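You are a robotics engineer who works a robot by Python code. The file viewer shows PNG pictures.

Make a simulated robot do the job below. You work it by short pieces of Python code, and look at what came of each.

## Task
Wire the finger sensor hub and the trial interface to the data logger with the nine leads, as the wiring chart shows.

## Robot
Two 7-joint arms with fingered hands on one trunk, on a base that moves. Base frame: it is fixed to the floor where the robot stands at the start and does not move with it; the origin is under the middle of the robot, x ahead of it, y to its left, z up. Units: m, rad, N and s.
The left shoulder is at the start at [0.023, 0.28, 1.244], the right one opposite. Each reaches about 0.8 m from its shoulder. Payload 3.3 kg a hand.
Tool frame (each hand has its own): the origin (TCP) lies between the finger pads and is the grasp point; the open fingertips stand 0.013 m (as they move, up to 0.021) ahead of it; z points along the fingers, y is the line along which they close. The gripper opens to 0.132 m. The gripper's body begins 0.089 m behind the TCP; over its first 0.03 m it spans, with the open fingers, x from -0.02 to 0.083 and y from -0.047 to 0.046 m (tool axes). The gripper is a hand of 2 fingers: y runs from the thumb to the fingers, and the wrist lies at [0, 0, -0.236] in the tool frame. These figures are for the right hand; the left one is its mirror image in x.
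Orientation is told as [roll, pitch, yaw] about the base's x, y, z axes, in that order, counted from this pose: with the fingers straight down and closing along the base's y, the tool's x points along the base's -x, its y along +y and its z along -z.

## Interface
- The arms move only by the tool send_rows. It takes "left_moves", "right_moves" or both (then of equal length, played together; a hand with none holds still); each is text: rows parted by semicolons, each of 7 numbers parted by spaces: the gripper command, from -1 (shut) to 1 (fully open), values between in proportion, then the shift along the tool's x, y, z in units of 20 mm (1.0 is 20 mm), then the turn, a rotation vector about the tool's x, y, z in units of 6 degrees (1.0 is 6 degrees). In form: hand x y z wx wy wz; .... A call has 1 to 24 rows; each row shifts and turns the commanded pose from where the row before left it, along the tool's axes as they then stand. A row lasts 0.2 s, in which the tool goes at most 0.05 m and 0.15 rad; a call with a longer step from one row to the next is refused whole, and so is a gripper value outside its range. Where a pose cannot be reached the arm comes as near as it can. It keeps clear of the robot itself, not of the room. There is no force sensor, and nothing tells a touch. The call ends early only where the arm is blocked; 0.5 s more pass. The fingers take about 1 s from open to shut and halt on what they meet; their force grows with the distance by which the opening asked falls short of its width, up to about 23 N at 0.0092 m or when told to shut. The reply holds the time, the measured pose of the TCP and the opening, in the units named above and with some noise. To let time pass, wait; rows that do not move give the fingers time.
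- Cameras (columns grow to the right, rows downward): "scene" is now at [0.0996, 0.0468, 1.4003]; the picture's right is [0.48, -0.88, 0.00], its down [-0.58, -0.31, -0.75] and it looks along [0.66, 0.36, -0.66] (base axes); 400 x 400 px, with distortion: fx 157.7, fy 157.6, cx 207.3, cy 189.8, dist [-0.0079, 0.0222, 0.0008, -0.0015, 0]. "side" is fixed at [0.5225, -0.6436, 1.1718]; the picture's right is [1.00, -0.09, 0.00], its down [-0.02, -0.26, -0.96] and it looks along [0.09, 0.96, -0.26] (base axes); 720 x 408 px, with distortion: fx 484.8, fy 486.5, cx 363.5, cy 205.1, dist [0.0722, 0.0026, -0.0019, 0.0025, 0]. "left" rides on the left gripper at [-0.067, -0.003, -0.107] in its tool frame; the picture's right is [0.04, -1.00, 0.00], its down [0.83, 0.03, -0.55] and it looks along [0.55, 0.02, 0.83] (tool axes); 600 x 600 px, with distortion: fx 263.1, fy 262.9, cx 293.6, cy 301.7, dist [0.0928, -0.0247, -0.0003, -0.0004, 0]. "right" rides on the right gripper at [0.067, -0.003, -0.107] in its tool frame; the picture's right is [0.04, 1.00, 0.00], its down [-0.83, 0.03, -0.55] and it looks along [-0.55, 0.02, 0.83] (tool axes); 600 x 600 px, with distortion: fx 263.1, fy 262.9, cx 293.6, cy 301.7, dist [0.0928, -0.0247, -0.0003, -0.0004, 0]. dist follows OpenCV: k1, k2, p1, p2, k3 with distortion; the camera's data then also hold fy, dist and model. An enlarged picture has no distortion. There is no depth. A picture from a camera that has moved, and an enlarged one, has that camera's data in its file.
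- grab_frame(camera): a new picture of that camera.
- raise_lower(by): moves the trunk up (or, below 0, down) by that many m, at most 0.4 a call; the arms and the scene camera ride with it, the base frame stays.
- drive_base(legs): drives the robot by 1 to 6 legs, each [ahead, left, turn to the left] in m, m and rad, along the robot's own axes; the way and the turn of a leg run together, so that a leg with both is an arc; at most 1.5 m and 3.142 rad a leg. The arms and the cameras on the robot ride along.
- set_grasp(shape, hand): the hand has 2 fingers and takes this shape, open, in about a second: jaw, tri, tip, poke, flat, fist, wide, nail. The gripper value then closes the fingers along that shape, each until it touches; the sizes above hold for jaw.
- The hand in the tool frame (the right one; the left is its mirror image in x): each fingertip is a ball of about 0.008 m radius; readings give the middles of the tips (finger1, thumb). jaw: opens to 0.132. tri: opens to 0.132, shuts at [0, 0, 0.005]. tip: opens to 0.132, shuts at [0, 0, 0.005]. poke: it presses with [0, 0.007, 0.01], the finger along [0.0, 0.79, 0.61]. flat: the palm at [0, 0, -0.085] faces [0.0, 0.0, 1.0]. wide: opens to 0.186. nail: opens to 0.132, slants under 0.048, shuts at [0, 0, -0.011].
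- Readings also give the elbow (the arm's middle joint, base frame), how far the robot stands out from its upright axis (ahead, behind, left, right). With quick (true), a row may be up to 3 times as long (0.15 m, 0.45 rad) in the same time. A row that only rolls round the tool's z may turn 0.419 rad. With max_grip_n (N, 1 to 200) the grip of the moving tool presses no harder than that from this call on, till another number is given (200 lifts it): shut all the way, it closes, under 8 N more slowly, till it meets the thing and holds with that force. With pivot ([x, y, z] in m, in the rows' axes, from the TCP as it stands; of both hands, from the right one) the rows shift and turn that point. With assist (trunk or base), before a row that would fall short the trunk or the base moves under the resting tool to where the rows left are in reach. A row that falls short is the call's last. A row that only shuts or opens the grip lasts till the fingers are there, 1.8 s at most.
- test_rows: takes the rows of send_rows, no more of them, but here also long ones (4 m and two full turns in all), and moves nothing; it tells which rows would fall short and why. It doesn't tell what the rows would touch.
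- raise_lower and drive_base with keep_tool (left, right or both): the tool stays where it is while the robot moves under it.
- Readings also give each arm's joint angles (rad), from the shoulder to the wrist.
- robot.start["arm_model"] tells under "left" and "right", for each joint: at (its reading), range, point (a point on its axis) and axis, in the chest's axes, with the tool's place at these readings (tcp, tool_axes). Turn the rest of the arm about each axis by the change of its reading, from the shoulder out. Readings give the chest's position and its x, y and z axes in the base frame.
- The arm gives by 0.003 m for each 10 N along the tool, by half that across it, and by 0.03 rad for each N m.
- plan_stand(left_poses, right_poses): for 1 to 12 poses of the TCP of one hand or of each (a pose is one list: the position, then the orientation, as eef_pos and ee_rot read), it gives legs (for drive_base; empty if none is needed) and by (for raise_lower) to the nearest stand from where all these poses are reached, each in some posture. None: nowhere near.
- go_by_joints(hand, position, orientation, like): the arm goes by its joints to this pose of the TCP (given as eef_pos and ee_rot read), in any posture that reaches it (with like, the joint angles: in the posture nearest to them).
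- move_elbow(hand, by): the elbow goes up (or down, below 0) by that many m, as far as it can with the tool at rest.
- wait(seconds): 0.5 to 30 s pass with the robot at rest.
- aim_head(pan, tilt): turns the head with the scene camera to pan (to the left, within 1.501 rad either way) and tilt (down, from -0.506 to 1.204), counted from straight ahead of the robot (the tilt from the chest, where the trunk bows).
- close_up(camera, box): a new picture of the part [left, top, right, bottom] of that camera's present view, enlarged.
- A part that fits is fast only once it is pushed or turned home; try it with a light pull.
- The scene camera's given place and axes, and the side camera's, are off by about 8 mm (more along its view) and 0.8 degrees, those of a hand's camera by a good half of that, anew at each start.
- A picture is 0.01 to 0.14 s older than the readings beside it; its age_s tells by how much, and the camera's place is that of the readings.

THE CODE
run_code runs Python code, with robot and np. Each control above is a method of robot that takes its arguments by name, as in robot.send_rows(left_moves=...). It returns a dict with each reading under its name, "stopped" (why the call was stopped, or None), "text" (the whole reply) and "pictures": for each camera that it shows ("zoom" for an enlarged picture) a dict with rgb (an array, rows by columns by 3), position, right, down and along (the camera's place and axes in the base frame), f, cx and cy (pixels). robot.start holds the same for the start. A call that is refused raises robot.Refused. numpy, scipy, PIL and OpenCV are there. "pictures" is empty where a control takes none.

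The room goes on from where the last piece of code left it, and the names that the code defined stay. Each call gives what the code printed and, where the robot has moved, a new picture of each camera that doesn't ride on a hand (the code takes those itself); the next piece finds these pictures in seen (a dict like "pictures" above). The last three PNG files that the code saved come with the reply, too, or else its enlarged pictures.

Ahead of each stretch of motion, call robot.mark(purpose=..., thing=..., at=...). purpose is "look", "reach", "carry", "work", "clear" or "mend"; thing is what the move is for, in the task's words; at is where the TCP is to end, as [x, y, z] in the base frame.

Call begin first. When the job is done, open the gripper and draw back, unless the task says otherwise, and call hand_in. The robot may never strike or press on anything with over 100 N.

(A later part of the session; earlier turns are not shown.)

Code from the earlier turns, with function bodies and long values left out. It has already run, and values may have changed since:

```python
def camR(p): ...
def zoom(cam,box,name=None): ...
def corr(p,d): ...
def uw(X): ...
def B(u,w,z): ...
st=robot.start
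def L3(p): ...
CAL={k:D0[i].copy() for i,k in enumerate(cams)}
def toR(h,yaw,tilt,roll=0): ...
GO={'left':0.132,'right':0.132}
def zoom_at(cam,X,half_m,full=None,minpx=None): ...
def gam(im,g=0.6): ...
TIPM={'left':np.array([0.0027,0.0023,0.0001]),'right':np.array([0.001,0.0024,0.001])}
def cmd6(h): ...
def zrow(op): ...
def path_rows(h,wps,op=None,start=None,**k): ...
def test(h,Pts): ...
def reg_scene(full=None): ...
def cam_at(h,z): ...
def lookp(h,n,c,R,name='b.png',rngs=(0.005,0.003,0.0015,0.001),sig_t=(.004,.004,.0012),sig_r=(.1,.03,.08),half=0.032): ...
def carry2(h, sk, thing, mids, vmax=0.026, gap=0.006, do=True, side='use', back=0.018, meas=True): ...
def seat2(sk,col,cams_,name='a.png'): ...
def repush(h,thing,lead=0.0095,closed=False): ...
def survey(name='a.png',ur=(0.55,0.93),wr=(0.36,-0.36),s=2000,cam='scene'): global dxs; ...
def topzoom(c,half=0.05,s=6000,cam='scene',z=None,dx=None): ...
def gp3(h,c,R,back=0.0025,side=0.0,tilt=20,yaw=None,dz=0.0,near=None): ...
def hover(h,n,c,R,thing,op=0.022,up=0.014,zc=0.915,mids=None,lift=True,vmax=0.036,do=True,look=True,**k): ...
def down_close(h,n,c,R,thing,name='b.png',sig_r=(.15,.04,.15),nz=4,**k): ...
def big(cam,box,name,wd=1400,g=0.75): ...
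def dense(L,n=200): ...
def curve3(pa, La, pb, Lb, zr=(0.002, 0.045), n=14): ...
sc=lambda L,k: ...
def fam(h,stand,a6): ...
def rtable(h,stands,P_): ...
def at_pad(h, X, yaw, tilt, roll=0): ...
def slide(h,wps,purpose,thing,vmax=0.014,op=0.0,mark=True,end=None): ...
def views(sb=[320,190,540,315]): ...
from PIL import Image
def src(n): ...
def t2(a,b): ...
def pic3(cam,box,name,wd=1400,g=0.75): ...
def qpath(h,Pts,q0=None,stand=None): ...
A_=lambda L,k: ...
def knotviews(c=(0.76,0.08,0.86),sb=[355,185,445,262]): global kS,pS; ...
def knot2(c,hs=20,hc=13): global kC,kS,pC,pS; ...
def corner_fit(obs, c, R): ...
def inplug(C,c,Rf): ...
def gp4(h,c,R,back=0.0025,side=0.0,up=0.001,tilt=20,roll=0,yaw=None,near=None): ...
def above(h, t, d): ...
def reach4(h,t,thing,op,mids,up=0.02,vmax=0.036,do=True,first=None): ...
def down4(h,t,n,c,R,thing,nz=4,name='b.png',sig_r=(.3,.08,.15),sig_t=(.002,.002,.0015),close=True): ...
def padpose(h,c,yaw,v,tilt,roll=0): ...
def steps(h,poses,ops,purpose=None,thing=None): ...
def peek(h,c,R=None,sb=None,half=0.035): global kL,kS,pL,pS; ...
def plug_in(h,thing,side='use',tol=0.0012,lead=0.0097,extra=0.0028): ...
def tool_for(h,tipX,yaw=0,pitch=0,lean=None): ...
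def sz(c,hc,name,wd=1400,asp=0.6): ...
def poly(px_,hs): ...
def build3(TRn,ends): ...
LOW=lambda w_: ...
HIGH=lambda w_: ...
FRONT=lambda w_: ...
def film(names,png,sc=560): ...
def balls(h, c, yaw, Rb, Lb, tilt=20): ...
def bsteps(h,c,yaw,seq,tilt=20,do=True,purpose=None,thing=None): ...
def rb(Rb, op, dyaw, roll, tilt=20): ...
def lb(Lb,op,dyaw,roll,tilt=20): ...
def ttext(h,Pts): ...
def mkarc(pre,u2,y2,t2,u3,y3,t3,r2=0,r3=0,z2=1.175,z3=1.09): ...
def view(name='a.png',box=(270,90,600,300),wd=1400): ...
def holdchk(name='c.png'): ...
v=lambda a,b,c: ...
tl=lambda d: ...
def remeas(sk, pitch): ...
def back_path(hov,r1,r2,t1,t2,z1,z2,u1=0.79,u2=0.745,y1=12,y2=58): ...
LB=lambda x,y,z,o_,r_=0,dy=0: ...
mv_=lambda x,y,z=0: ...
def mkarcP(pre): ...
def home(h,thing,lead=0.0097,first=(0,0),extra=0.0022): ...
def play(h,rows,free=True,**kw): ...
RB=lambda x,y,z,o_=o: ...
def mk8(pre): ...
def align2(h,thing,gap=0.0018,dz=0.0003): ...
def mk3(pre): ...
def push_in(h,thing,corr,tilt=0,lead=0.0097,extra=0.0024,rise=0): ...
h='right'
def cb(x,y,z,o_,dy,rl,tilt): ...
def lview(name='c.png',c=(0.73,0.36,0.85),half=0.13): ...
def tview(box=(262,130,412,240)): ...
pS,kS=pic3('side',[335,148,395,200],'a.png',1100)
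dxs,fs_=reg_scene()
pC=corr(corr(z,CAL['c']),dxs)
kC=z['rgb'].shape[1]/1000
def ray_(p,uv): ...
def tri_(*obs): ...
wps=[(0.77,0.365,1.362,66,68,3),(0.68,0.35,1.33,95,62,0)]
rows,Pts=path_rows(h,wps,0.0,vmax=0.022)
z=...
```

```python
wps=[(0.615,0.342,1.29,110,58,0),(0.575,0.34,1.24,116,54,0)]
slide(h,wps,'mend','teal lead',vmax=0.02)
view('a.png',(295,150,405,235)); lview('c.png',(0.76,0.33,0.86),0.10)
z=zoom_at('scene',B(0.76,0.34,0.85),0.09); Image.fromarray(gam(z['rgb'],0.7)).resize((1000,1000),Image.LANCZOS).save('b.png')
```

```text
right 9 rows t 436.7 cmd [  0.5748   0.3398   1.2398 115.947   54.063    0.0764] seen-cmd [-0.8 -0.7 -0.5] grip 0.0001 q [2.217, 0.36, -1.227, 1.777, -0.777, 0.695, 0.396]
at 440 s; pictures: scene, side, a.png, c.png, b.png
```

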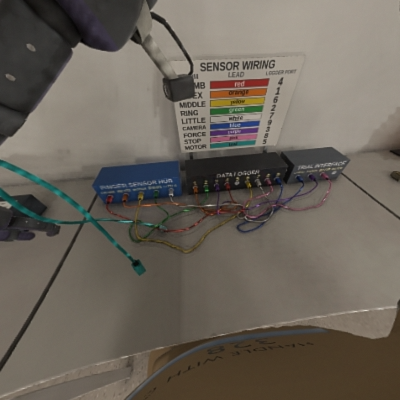

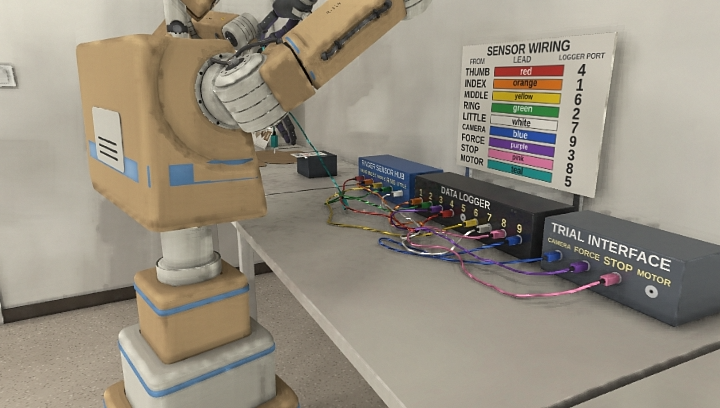

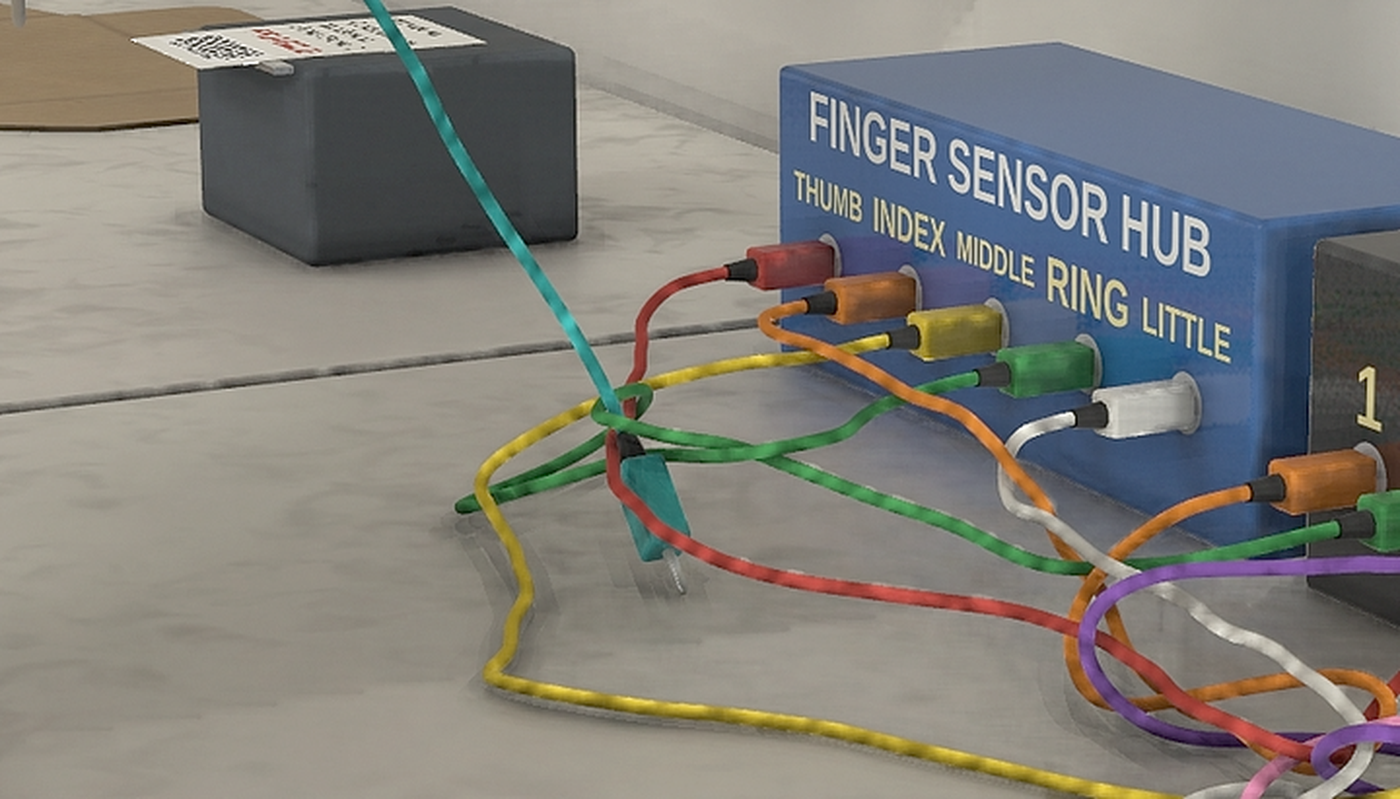

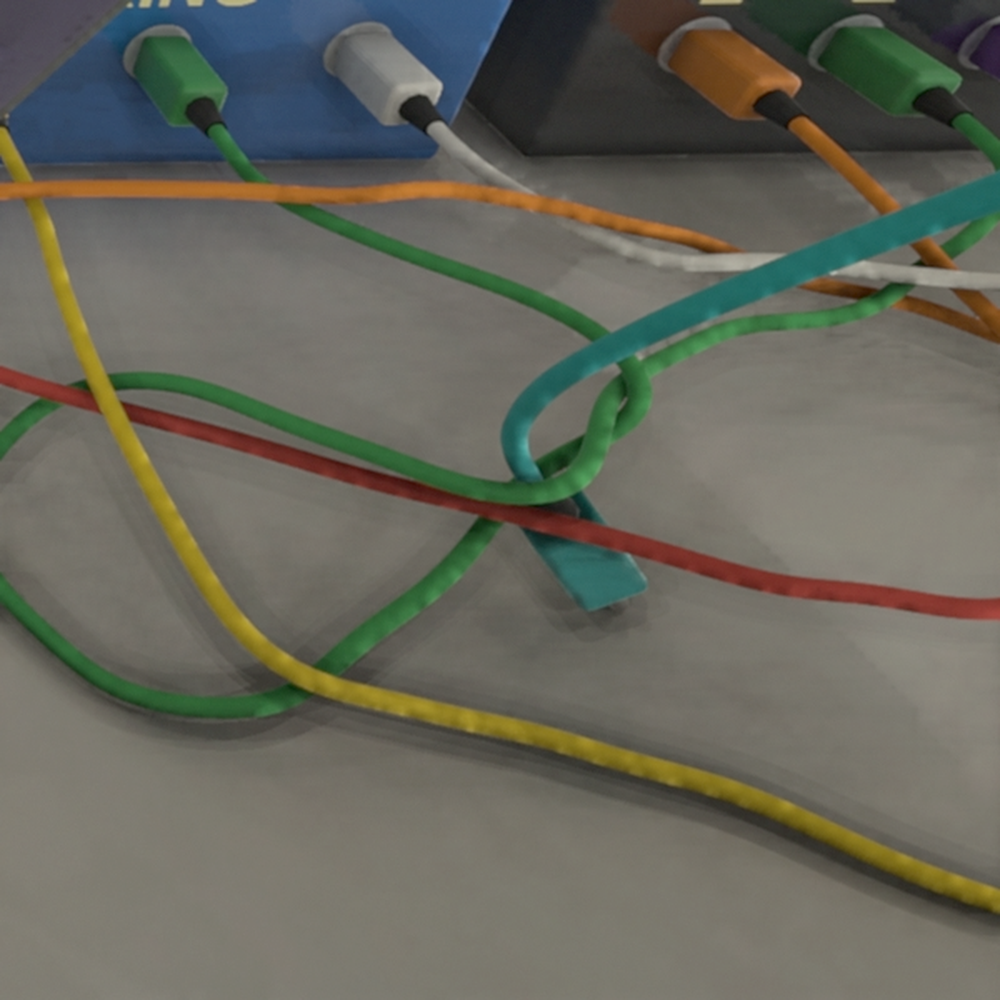

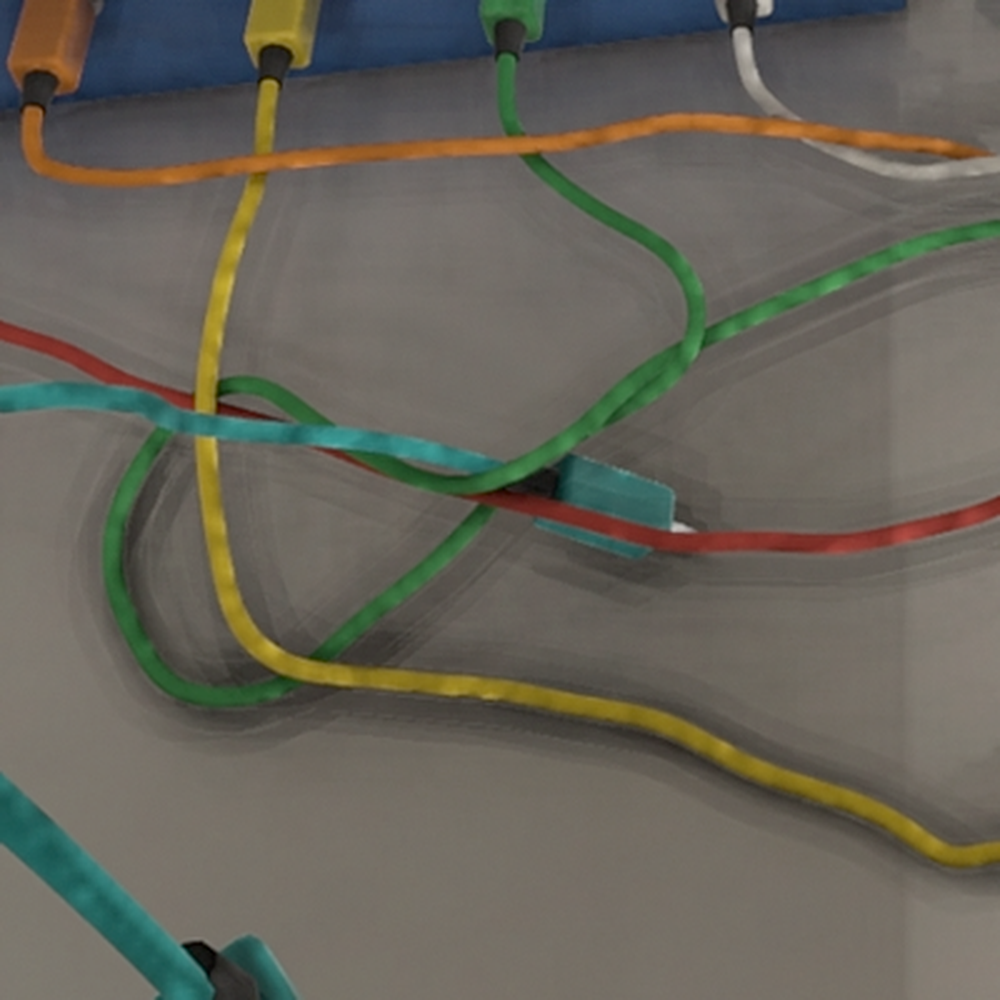

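```python
wps=[(0.68,0.345,1.292,95,58,0),(0.78,0.35,1.298,68,58,3),(0.855,0.355,1.268,44,55,6),(0.868,0.355,1.236,40,52,7)]
slide(h,wps,'mend','teal lead',vmax=0.026)
view('a.png',(305,150,415,235)); lview('c.png',(0.78,0.33,0.85),0.10)
z=zoom_at('scene',B(0.78,0.34,0.845),0.09); Image.fromarray(gam(z['rgb'],0.7)).resize((1000,1000),Image.LANCZOS).save('b.png')
```

```text
right 15 rows t 444.0 cmd [ 0.8682  0.3552  1.2359 40.0059 51.9751  6.9707] seen-cmd [ 0.6  0.7 -0.5] grip 0.0001 q [2.36, 0.086, -1.583, 1.182, -1.091, 0.175, 0.791]
at 447 s; pictures: scene, side, a.png, c.png, b.png
```

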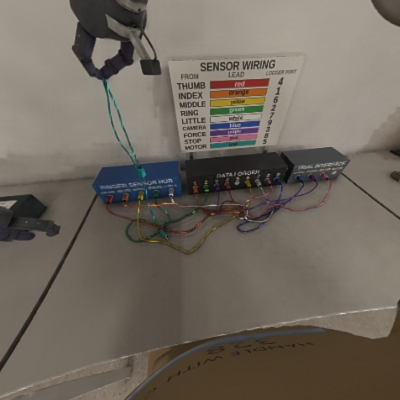

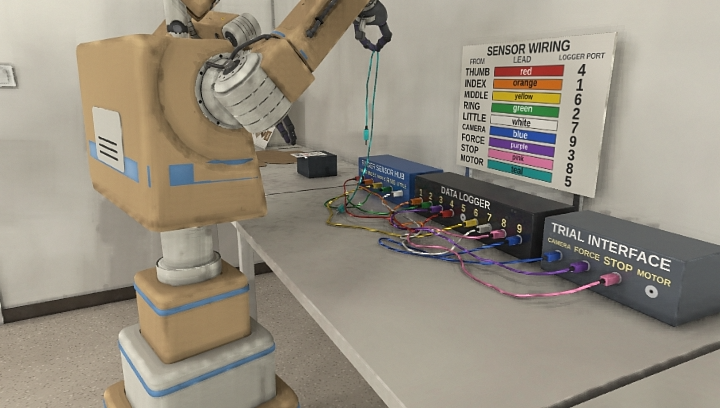

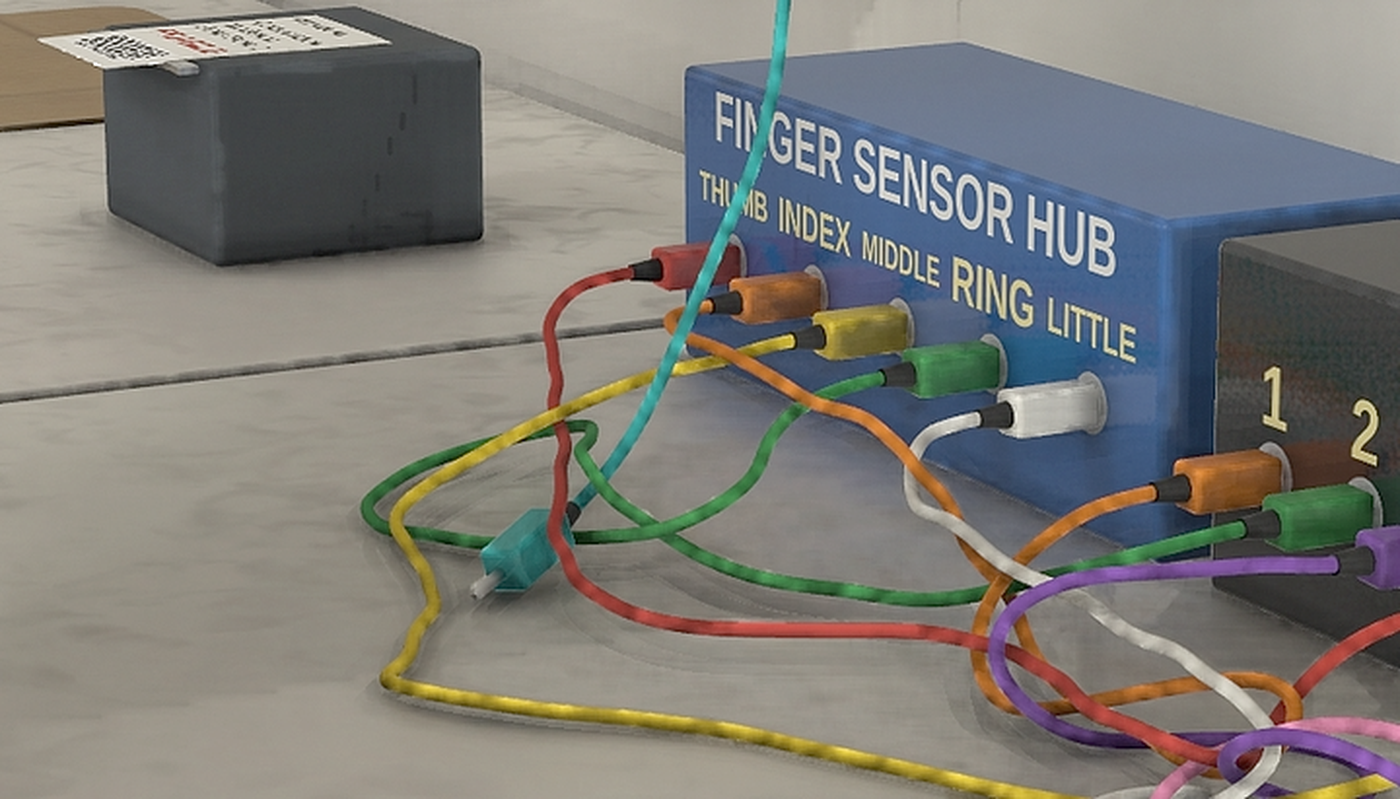

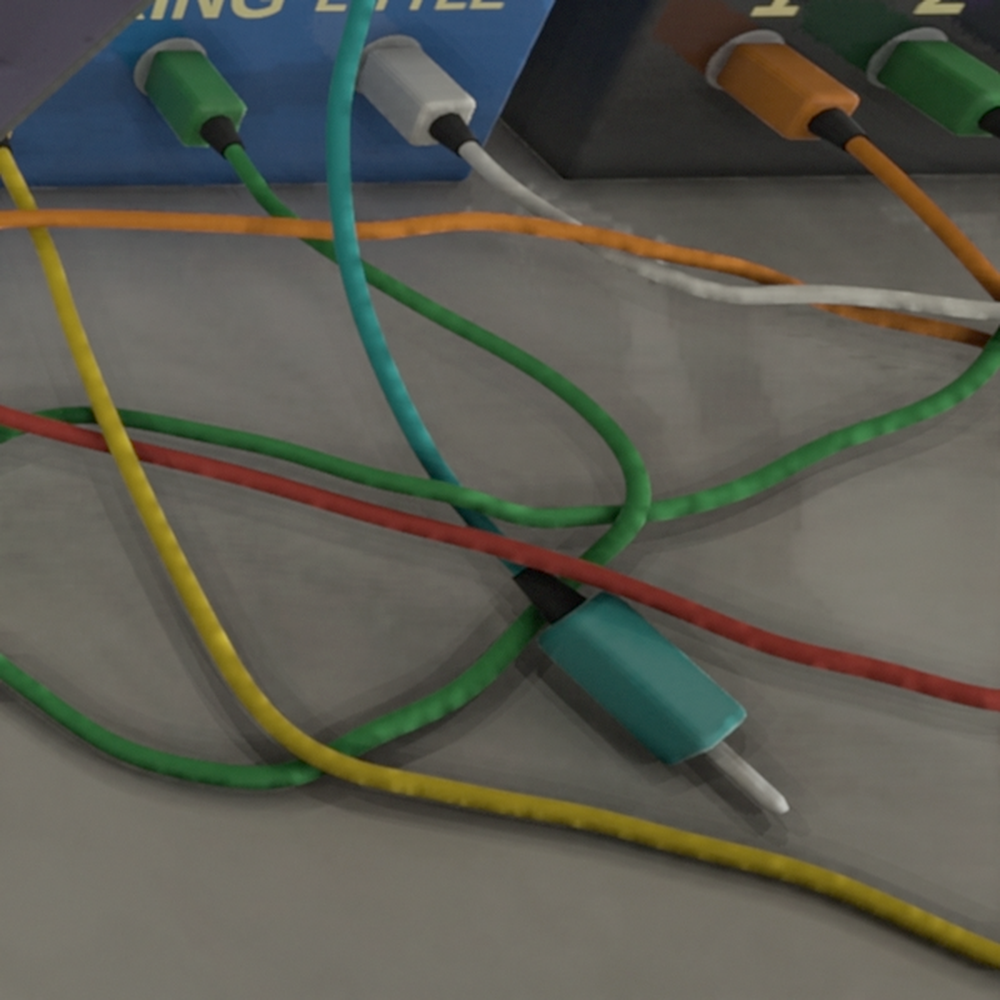

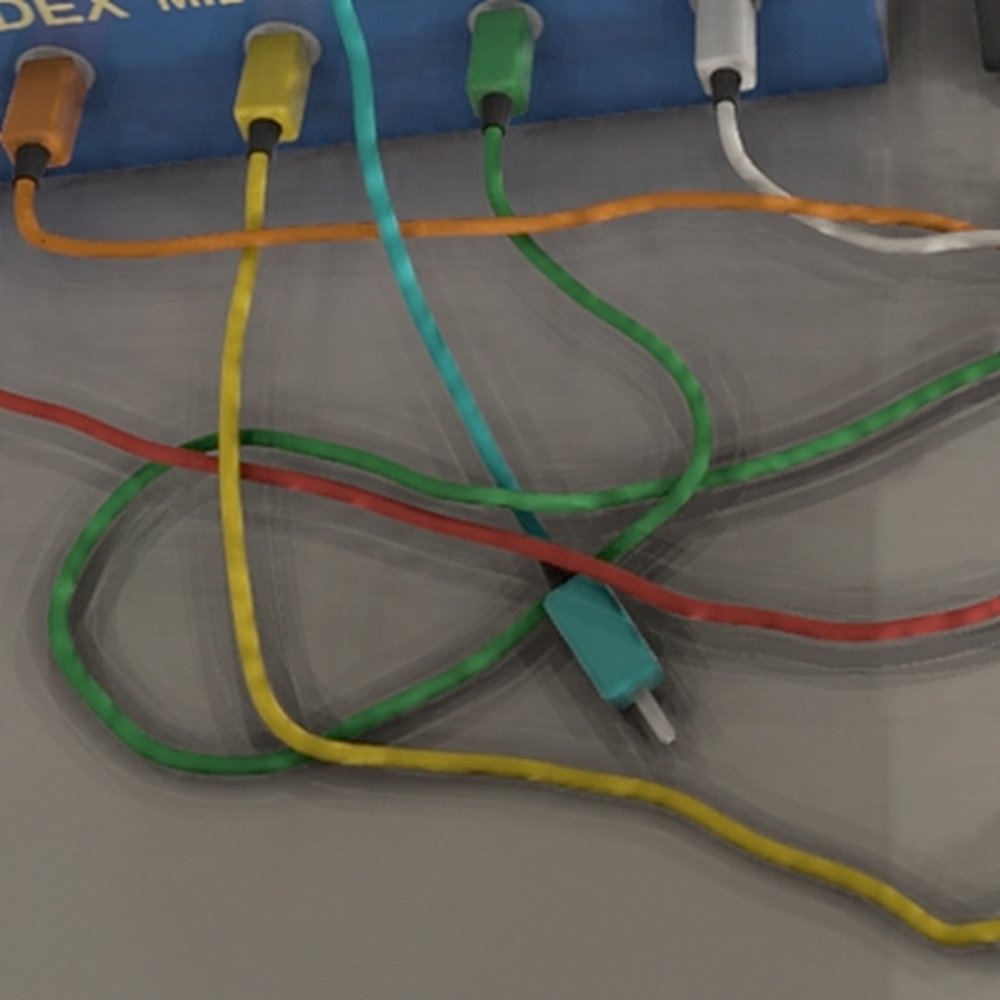

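```python
pS,kS=pic3('side',[305,150,415,235],'a.png',1400)
dxs,fs_=reg_scene()
z=zoom_at('scene',B(0.78,0.34,0.845),0.09,fs_); pC=corr(corr(z,CAL['c']),dxs); kC=z['rgb'].shape[1]/1000
z=zoom_at('left',B(0.78,0.33,0.85),0.10); pL=cam_at('left',z); kL=z['rgb'].shape[1]/1000; print(z['rgb'].shape)
Lf=lambda pts:(np.array([1000,1000])-np.array(pts,float))*kL
Cf=lambda pts:np.array(pts,float)*kC
Sf=lambda pts:np.array(pts,float)*kS
print('tip',tri_((pS,kS,(473,597)),(pC,kC,(672,742))), tri_((pL,1,Lf((787,810))),(pC,kC,(672,742))))
print('boot top',tri_((pL,1,Lf((520,575))),(pS,kS,(579,505))))
redC=[(0,400),(75,418),(150,452),(230,468),(330,490),(430,525),(520,547),(600,572),(690,606),(780,620),(870,632),(1000,606)]
redS=[(632,272),(580,287),(552,315),(550,350),(557,390),(562,430),(560,480),(556,530),(572,575),(620,612),(700,628),(800,630),(900,632),(980,642)]
g2C=[(240,438),(300,445),(370,462),(440,488),(520,500),(600,499),(700,483),(800,455),(900,412),(1000,362)]
g2S=[(560,428),(590,428),(593,436),(581,455),(592,482),(620,508),(670,540),(740,575),(830,592),(930,600),(990,592)]
grC=[(493,130),(497,200),(530,245),(590,300),(660,345),(700,400),(703,460),(680,505),(610,553),(540,610),(470,668),(340,730),(250,766),(150,750)]
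grS=[(885,378),(840,390),(795,415),(765,455),(735,495),(680,525),(620,537),(570,540),(480,542),(420,535),(380,522),(366,505)]
teC=[(550,565),(520,510),(480,440),(430,335),(385,225),(365,120),(345,0)]
teS=[(579,505),(610,468),(645,412),(680,335),(720,240),(755,160),(785,0)]
for n,a,b in [('red',redC,redS),('g2',g2C,g2S),('gr',grC,grS)]:
    print(n); print(curve3(pC,Cf(a),pS,Sf(b),zr=(0.002,0.06),n=16).round(4))
print(curve3(pC,Cf(teC),pS,Sf(teS),zr=(0.002,0.2),n=8).round(4))
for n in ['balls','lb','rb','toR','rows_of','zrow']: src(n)
```

```text
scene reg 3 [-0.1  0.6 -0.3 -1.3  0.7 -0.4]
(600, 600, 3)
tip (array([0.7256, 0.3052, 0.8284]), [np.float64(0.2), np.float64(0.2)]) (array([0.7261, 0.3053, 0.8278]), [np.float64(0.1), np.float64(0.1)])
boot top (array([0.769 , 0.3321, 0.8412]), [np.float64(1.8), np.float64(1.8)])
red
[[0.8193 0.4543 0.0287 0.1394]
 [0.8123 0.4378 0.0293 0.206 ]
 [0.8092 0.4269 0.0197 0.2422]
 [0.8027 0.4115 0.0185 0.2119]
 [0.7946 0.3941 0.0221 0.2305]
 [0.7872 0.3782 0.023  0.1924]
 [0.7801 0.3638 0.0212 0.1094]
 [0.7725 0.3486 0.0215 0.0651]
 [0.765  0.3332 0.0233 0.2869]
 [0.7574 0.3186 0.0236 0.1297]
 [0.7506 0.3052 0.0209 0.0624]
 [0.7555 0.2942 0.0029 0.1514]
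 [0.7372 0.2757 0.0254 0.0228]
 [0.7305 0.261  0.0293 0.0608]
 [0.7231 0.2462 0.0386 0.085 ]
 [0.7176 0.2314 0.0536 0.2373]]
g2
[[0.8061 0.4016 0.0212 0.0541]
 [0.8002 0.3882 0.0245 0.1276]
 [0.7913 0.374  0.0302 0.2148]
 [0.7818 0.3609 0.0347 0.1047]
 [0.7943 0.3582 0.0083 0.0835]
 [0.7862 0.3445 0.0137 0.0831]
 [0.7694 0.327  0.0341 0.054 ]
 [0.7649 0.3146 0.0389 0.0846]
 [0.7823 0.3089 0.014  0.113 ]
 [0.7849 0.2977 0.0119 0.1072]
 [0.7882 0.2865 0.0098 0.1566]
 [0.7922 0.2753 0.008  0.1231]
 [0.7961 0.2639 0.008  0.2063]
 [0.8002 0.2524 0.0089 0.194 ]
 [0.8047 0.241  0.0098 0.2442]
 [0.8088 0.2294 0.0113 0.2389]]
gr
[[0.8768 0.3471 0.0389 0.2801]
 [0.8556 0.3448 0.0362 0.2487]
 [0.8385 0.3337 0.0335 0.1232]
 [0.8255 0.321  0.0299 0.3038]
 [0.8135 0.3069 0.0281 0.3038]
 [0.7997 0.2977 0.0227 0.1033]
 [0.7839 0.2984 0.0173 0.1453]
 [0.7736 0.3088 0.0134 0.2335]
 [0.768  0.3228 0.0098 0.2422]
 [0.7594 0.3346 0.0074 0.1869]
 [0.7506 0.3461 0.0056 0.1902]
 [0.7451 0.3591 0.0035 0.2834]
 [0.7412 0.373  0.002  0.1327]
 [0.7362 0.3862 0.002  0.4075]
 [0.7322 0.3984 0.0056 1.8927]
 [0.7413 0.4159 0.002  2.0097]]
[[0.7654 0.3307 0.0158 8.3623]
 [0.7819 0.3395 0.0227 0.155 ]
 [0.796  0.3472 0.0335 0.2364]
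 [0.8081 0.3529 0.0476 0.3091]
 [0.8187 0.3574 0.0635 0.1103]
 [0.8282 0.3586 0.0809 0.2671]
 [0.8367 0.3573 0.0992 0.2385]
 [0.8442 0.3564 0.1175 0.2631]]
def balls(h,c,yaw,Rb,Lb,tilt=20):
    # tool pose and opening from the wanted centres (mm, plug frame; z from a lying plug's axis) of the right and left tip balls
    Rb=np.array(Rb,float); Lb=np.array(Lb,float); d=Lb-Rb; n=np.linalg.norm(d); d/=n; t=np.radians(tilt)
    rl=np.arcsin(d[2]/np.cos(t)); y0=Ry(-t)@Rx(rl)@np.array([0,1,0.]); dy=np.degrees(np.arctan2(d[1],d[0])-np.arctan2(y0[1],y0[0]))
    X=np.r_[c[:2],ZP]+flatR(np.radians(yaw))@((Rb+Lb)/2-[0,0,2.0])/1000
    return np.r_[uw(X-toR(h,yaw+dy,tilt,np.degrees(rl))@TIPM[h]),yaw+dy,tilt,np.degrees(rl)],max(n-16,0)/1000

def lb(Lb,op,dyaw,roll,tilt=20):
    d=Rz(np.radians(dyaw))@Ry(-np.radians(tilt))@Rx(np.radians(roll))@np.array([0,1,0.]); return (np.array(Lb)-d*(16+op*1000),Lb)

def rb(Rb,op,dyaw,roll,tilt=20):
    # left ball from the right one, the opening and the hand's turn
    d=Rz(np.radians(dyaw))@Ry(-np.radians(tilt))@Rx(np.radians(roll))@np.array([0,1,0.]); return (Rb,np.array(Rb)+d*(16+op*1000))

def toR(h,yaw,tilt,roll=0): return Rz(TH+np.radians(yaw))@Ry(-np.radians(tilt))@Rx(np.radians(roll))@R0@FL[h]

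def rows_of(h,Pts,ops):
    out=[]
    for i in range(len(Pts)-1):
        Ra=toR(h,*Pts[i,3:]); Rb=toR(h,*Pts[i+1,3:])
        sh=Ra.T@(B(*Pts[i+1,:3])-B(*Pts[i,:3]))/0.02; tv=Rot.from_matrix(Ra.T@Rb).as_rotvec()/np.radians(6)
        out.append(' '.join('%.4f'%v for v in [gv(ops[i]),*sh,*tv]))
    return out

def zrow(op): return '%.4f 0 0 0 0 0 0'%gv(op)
at 448 s; pictures: a.png
```

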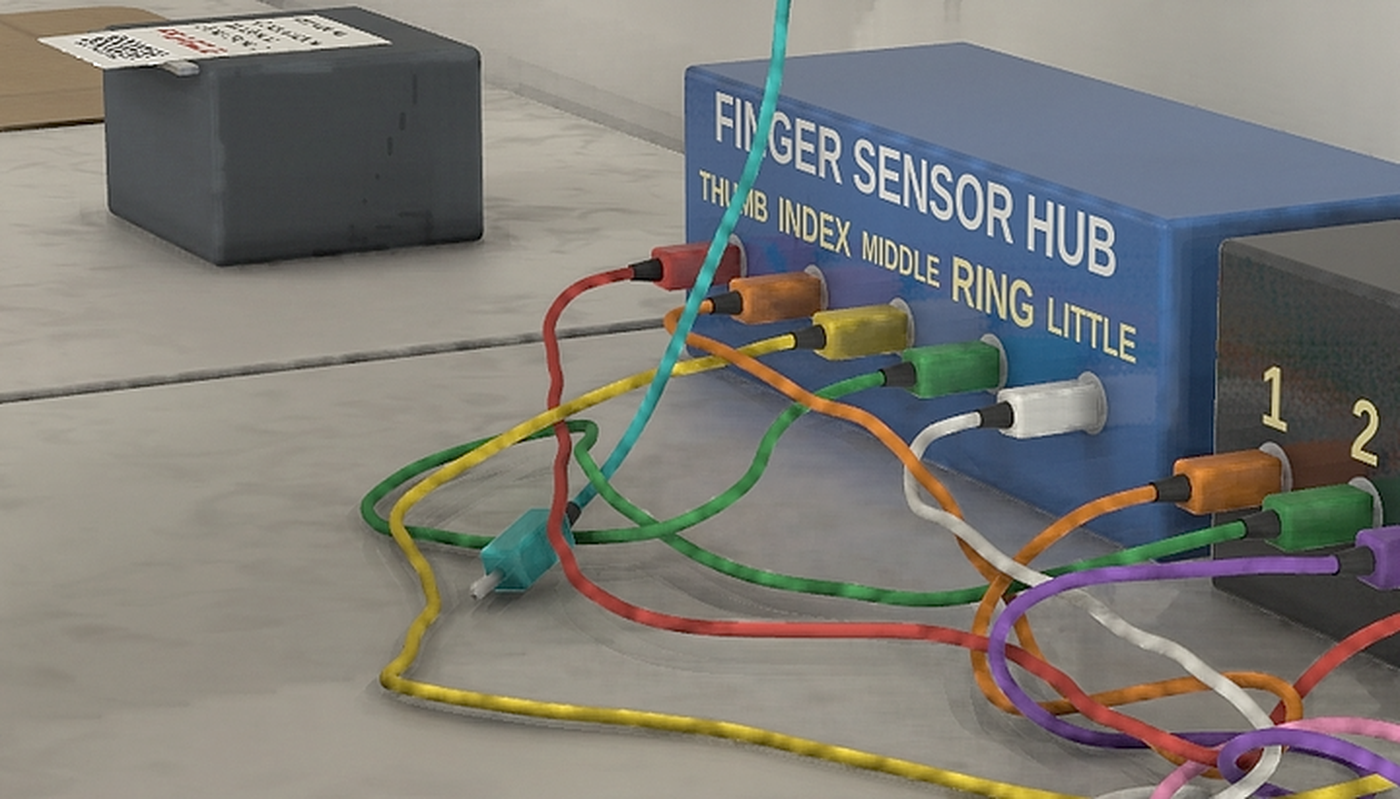

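```python
def tipat(h,u,w,z,yaw,tilt,roll=0): return np.r_[uw(B(u,w,z)-toR(h,yaw,tilt,roll)@TIPM[h]),yaw,tilt,roll]
print(TIPM, GO, st['left_grip_width'], st['left_joint angles'])
hl='left'
w1=[tipat(hl,0.735,0.46,0.955,-50,21),tipat(hl,0.785,0.388,0.885,-98,22)]
w2=[tipat(hl,0.787,0.371,0.836,-100,22)]
w3=[tipat(hl,0.775,0.368,0.865,-100,22),tipat(hl,0.735,0.36,0.875,-100,22),tipat(hl,0.70,0.35,0.875,-100,22)]
rows,Pts=path_rows(hl,w1+w2+w3,0.022,vmax=0.036,wmax=0.135); print(len(rows),test(hl,Pts)); qpath(hl,Pts[::2])
```

```text
{'left': array([0.0009, 0.0013, 0.0015]), 'right': array([-0.0001,  0.0031,  0.0027])} {'left': np.float64(0.023001000000000004), 'right': np.float64(0.0)} 0.0243 [2.382, 0.686, -1.97, 2.206, -1.218, 0.19, 1.328]
19 True
[ 0.689  0.537  0.989  1.896 20.042 -0.135] e 0.0 q [ 2.34  0.7  -1.94  2.19 -1.25  0.18  1.3 ] m 0.22 elbow [0.47 0.7  1.3 ]
[ 0.698  0.521  0.985 -9.858 20.249 -0.09 ] e 0.0 q [ 2.28  0.71 -1.9   2.14 -1.22  0.18  1.07] m 0.25 elbow [0.47 0.7  1.28]
[  0.712   0.499   0.976 -25.024  20.524  -0.04 ] e 0.0 q [ 2.19  0.7  -1.85  2.07 -1.17  0.19  0.77] m 0.3 elbow [0.48 0.7  1.27]
[  0.726   0.476   0.965 -40.19   20.81   -0.007] e 0.0 q [ 2.11  0.66 -1.83  1.95 -1.13  0.23  0.46] m 0.34 elbow [0.5  0.69 1.25]
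[  0.74    0.454   0.951 -55.356  21.108   0.   ] e 0.0 q [ 2.03  0.59 -1.82  1.81 -1.09  0.3   0.14] m 0.37 elbow [0.52 0.68 1.24]
[  0.756   0.435   0.937 -70.521  21.435   0.   ] e 0.0 q [ 1.97  0.48 -1.84  1.61 -1.08  0.41 -0.2 ] m 0.39 elbow [0.55 0.66 1.23]
[  0.773   0.414   0.919 -85.687  21.767   0.   ] e 0.0 q [ 1.92  0.33 -1.89  1.36 -1.07  0.55 -0.55] m 0.39 elbow [0.57 0.62 1.22]
[  0.787   0.385   0.878 -98.568  22.      0.   ] e 0.0 q [ 1.82  0.12 -1.98  1.06 -1.07  0.67 -0.85] m 0.4 elbow [0.6  0.56 1.19]
[   0.779    0.37     0.863 -100.      22.       0.   ] e 0.0 q [ 1.78  0.11 -1.94  1.09 -1.07  0.61 -0.85] m 0.4 elbow [0.6  0.56 1.18]
[   0.713    0.355    0.876 -100.      22.       0.   ] e 0.0 q [ 1.81  0.29 -1.81  1.57 -1.06  0.41 -0.58] m 0.41 elbow [0.58 0.61 1.19]
at 448 s; pictures: scene, side
```

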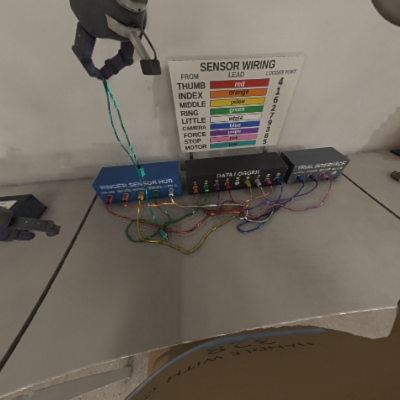

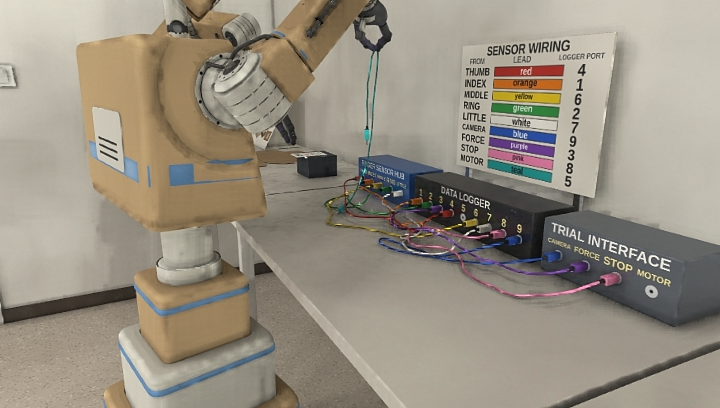

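```python
w1=[tipat(hl,0.735,0.46,0.955,-50,21),tipat(hl,0.776,0.397,0.905,-90,22),tipat(hl,0.786,0.375,0.868,-100,22)]
rows,Pts=path_rows(hl,w1,0.022,vmax=0.036,wmax=0.135)
if test(hl,Pts):
    robot.mark(purpose='mend',thing='red and green leads lying over the teal lead',at=L3(B(*w2[0][:3])))
    play(hl,rows)
    view('a.png',(305,150,415,235))
    z=zoom_at('left',B(0.785,0.365,0.85),0.06); Image.fromarray(gam(z['rgb'],0.7)).resize((900,900),Image.LANCZOS).save('c.png')
    z=zoom_at('scene',B(0.78,0.35,0.85),0.08); Image.fromarray(gam(z['rgb'],0.7)).resize((900,900),Image.LANCZOS).save('b.png')
```

```text
left 15 rows t 451.5 cmd [   0.7879    0.3754    0.8692 -100.0172   22.0201   -0.0174] seen-cmd [ 1.1 -2.4  0.3] grip 0.0213 q [1.913, 0.077, -2.213, 1.168, -0.745, 0.77, -0.628]
at 452 s; pictures: scene, side, a.png, c.png, b.png
```

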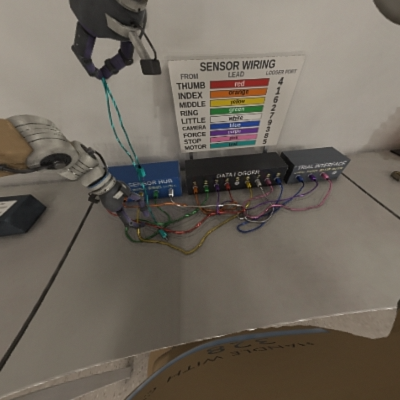

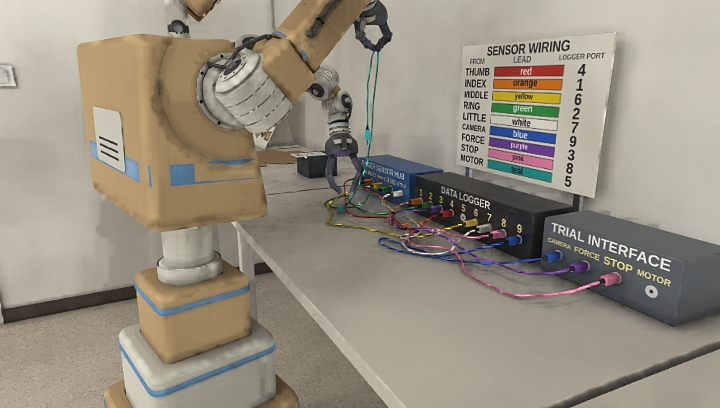

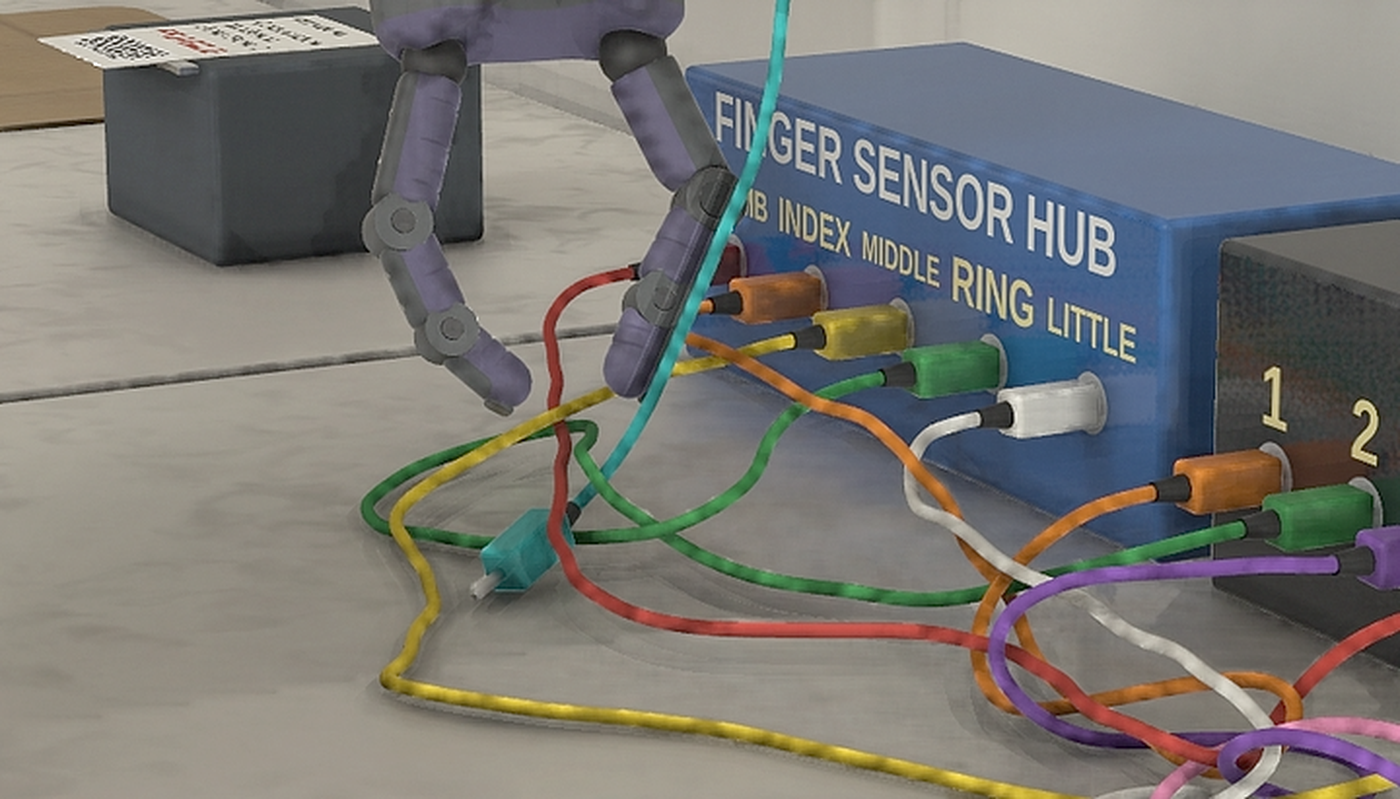

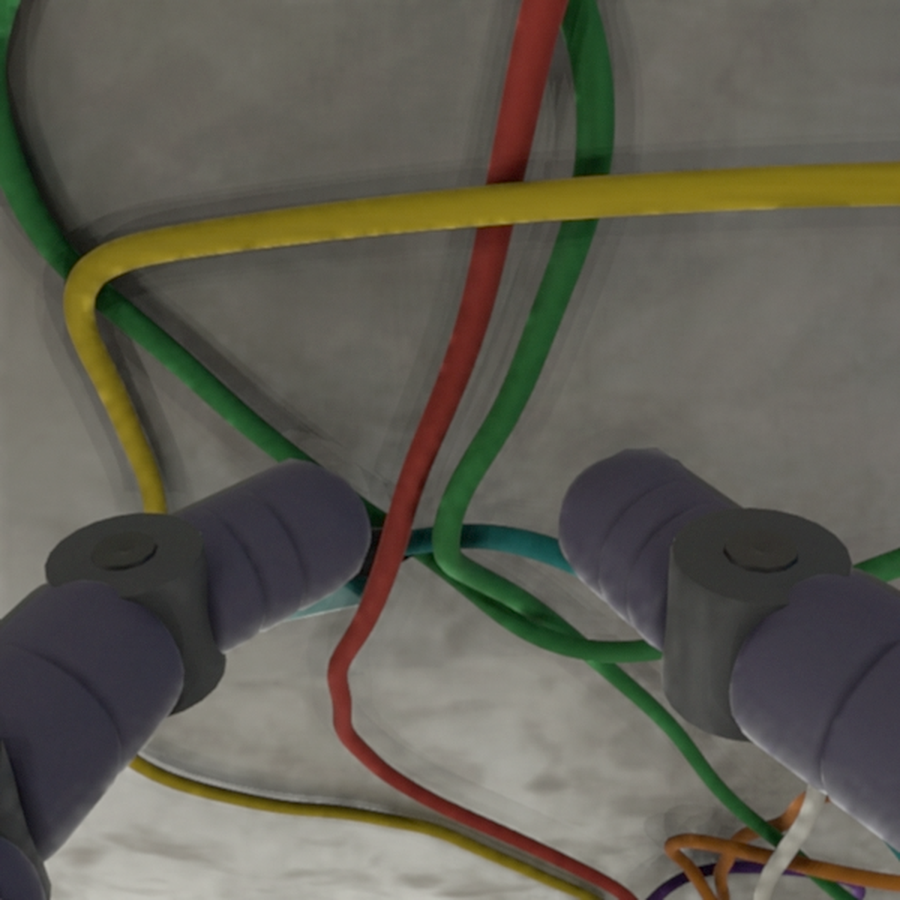

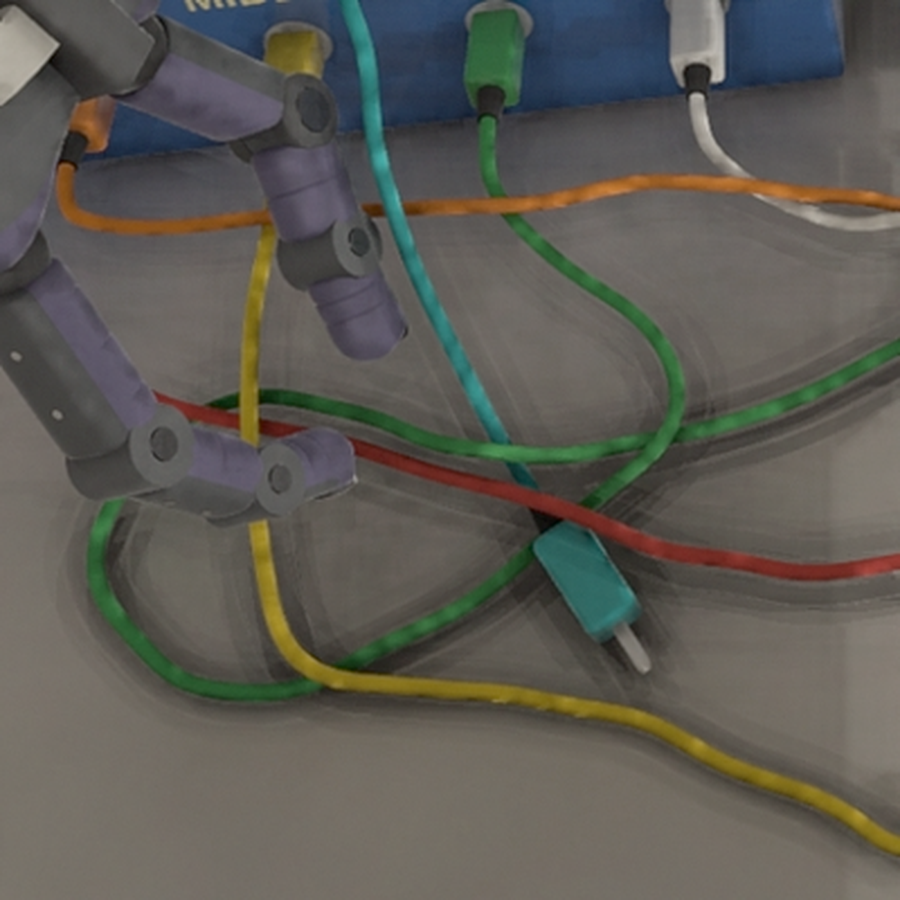

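```python
rows,Pts=path_rows(hl,[tipat(hl,0.7865,0.369,0.8365,-100,22)],0.022,vmax=0.02)
play(hl,rows+[zrow(0.0005)]*2)
z=zoom(hl,[234,240,354,360]); Image.fromarray(gam(z['rgb'],0.7)).save('c.png')
view('a.png',(320,170,390,225),1100); print(GO)
```

```text
left 5 rows t 454.0 cmd [  0.7882   0.3698   0.8381 -99.9871  22.006    0.013 ] seen-cmd [ 0.6 -1.2  1.7] grip 0.0 q [1.843, 0.059, -2.224, 1.141, -0.717, 0.721, -0.632]
{'left': np.float64(0.0005016000000000034), 'right': np.float64(0.0)}
at 454 s; pictures: scene, side, c.png, a.png
```

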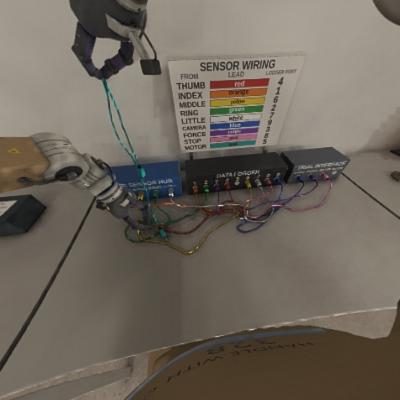

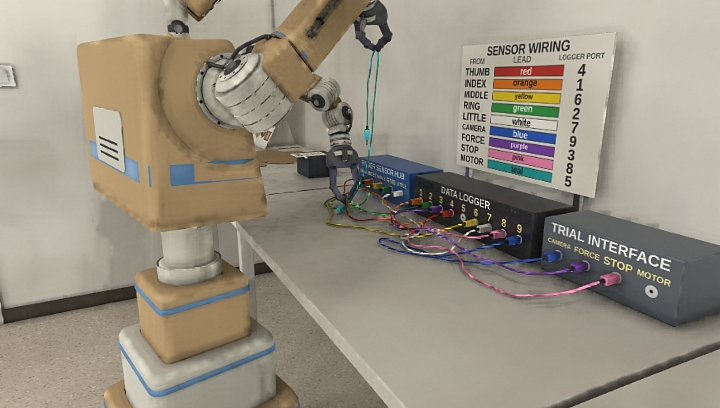

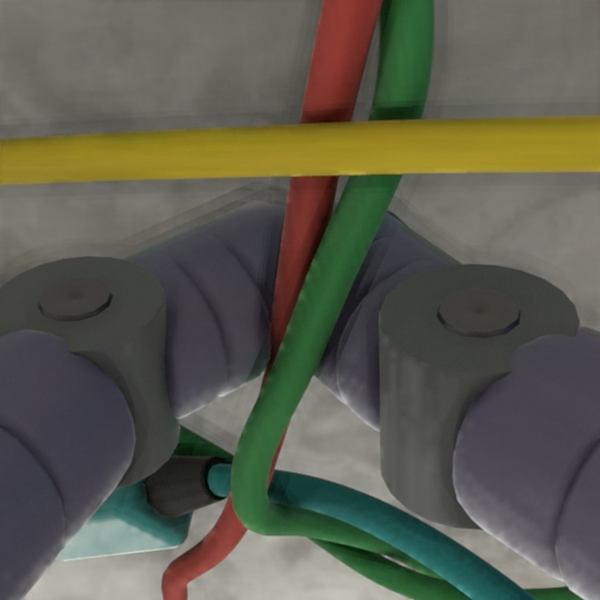

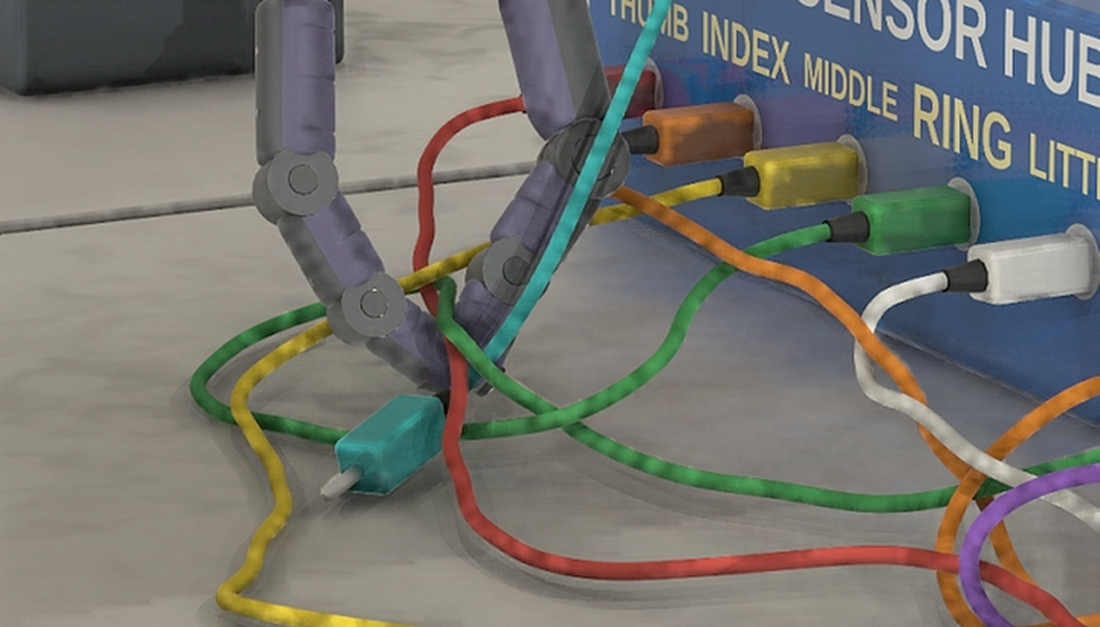

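```python
rows,Pts=path_rows(hl,[tipat(hl,0.778,0.366,0.862,-100,22),tipat(hl,0.752,0.355,0.872,-100,22),tipat(hl,0.730,0.345,0.870,-100,22)],0.0005,vmax=0.018)
if test(hl,Pts):
    robot.mark(purpose='mend',thing='red and green leads lying over the teal lead',at=L3(B(*Pts[-1][:3])))
    play(hl,rows)
    z=zoom(hl,[194,220,394,420]); Image.fromarray(gam(z['rgb'],0.7)).resize((800,800),Image.LANCZOS).save('c.png')
    view('a.png',(310,165,395,228),1200)
    z=zoom_at('scene',B(0.765,0.34,0.85),0.09); Image.fromarray(gam(z['rgb'],0.7)).resize((900,900),Image.LANCZOS).save('b.png')
```

```text
left 6 rows t 456.0 cmd [  0.7314   0.3459   0.8715 -99.9775  21.9977   0.012 ] seen-cmd [-0.4 -0.9  1.3] grip 0.0 q [1.967, 0.178, -2.117, 1.545, -0.724, 0.546, -0.433]
at 458 s; pictures: scene, side, c.png, a.png, b.png
```

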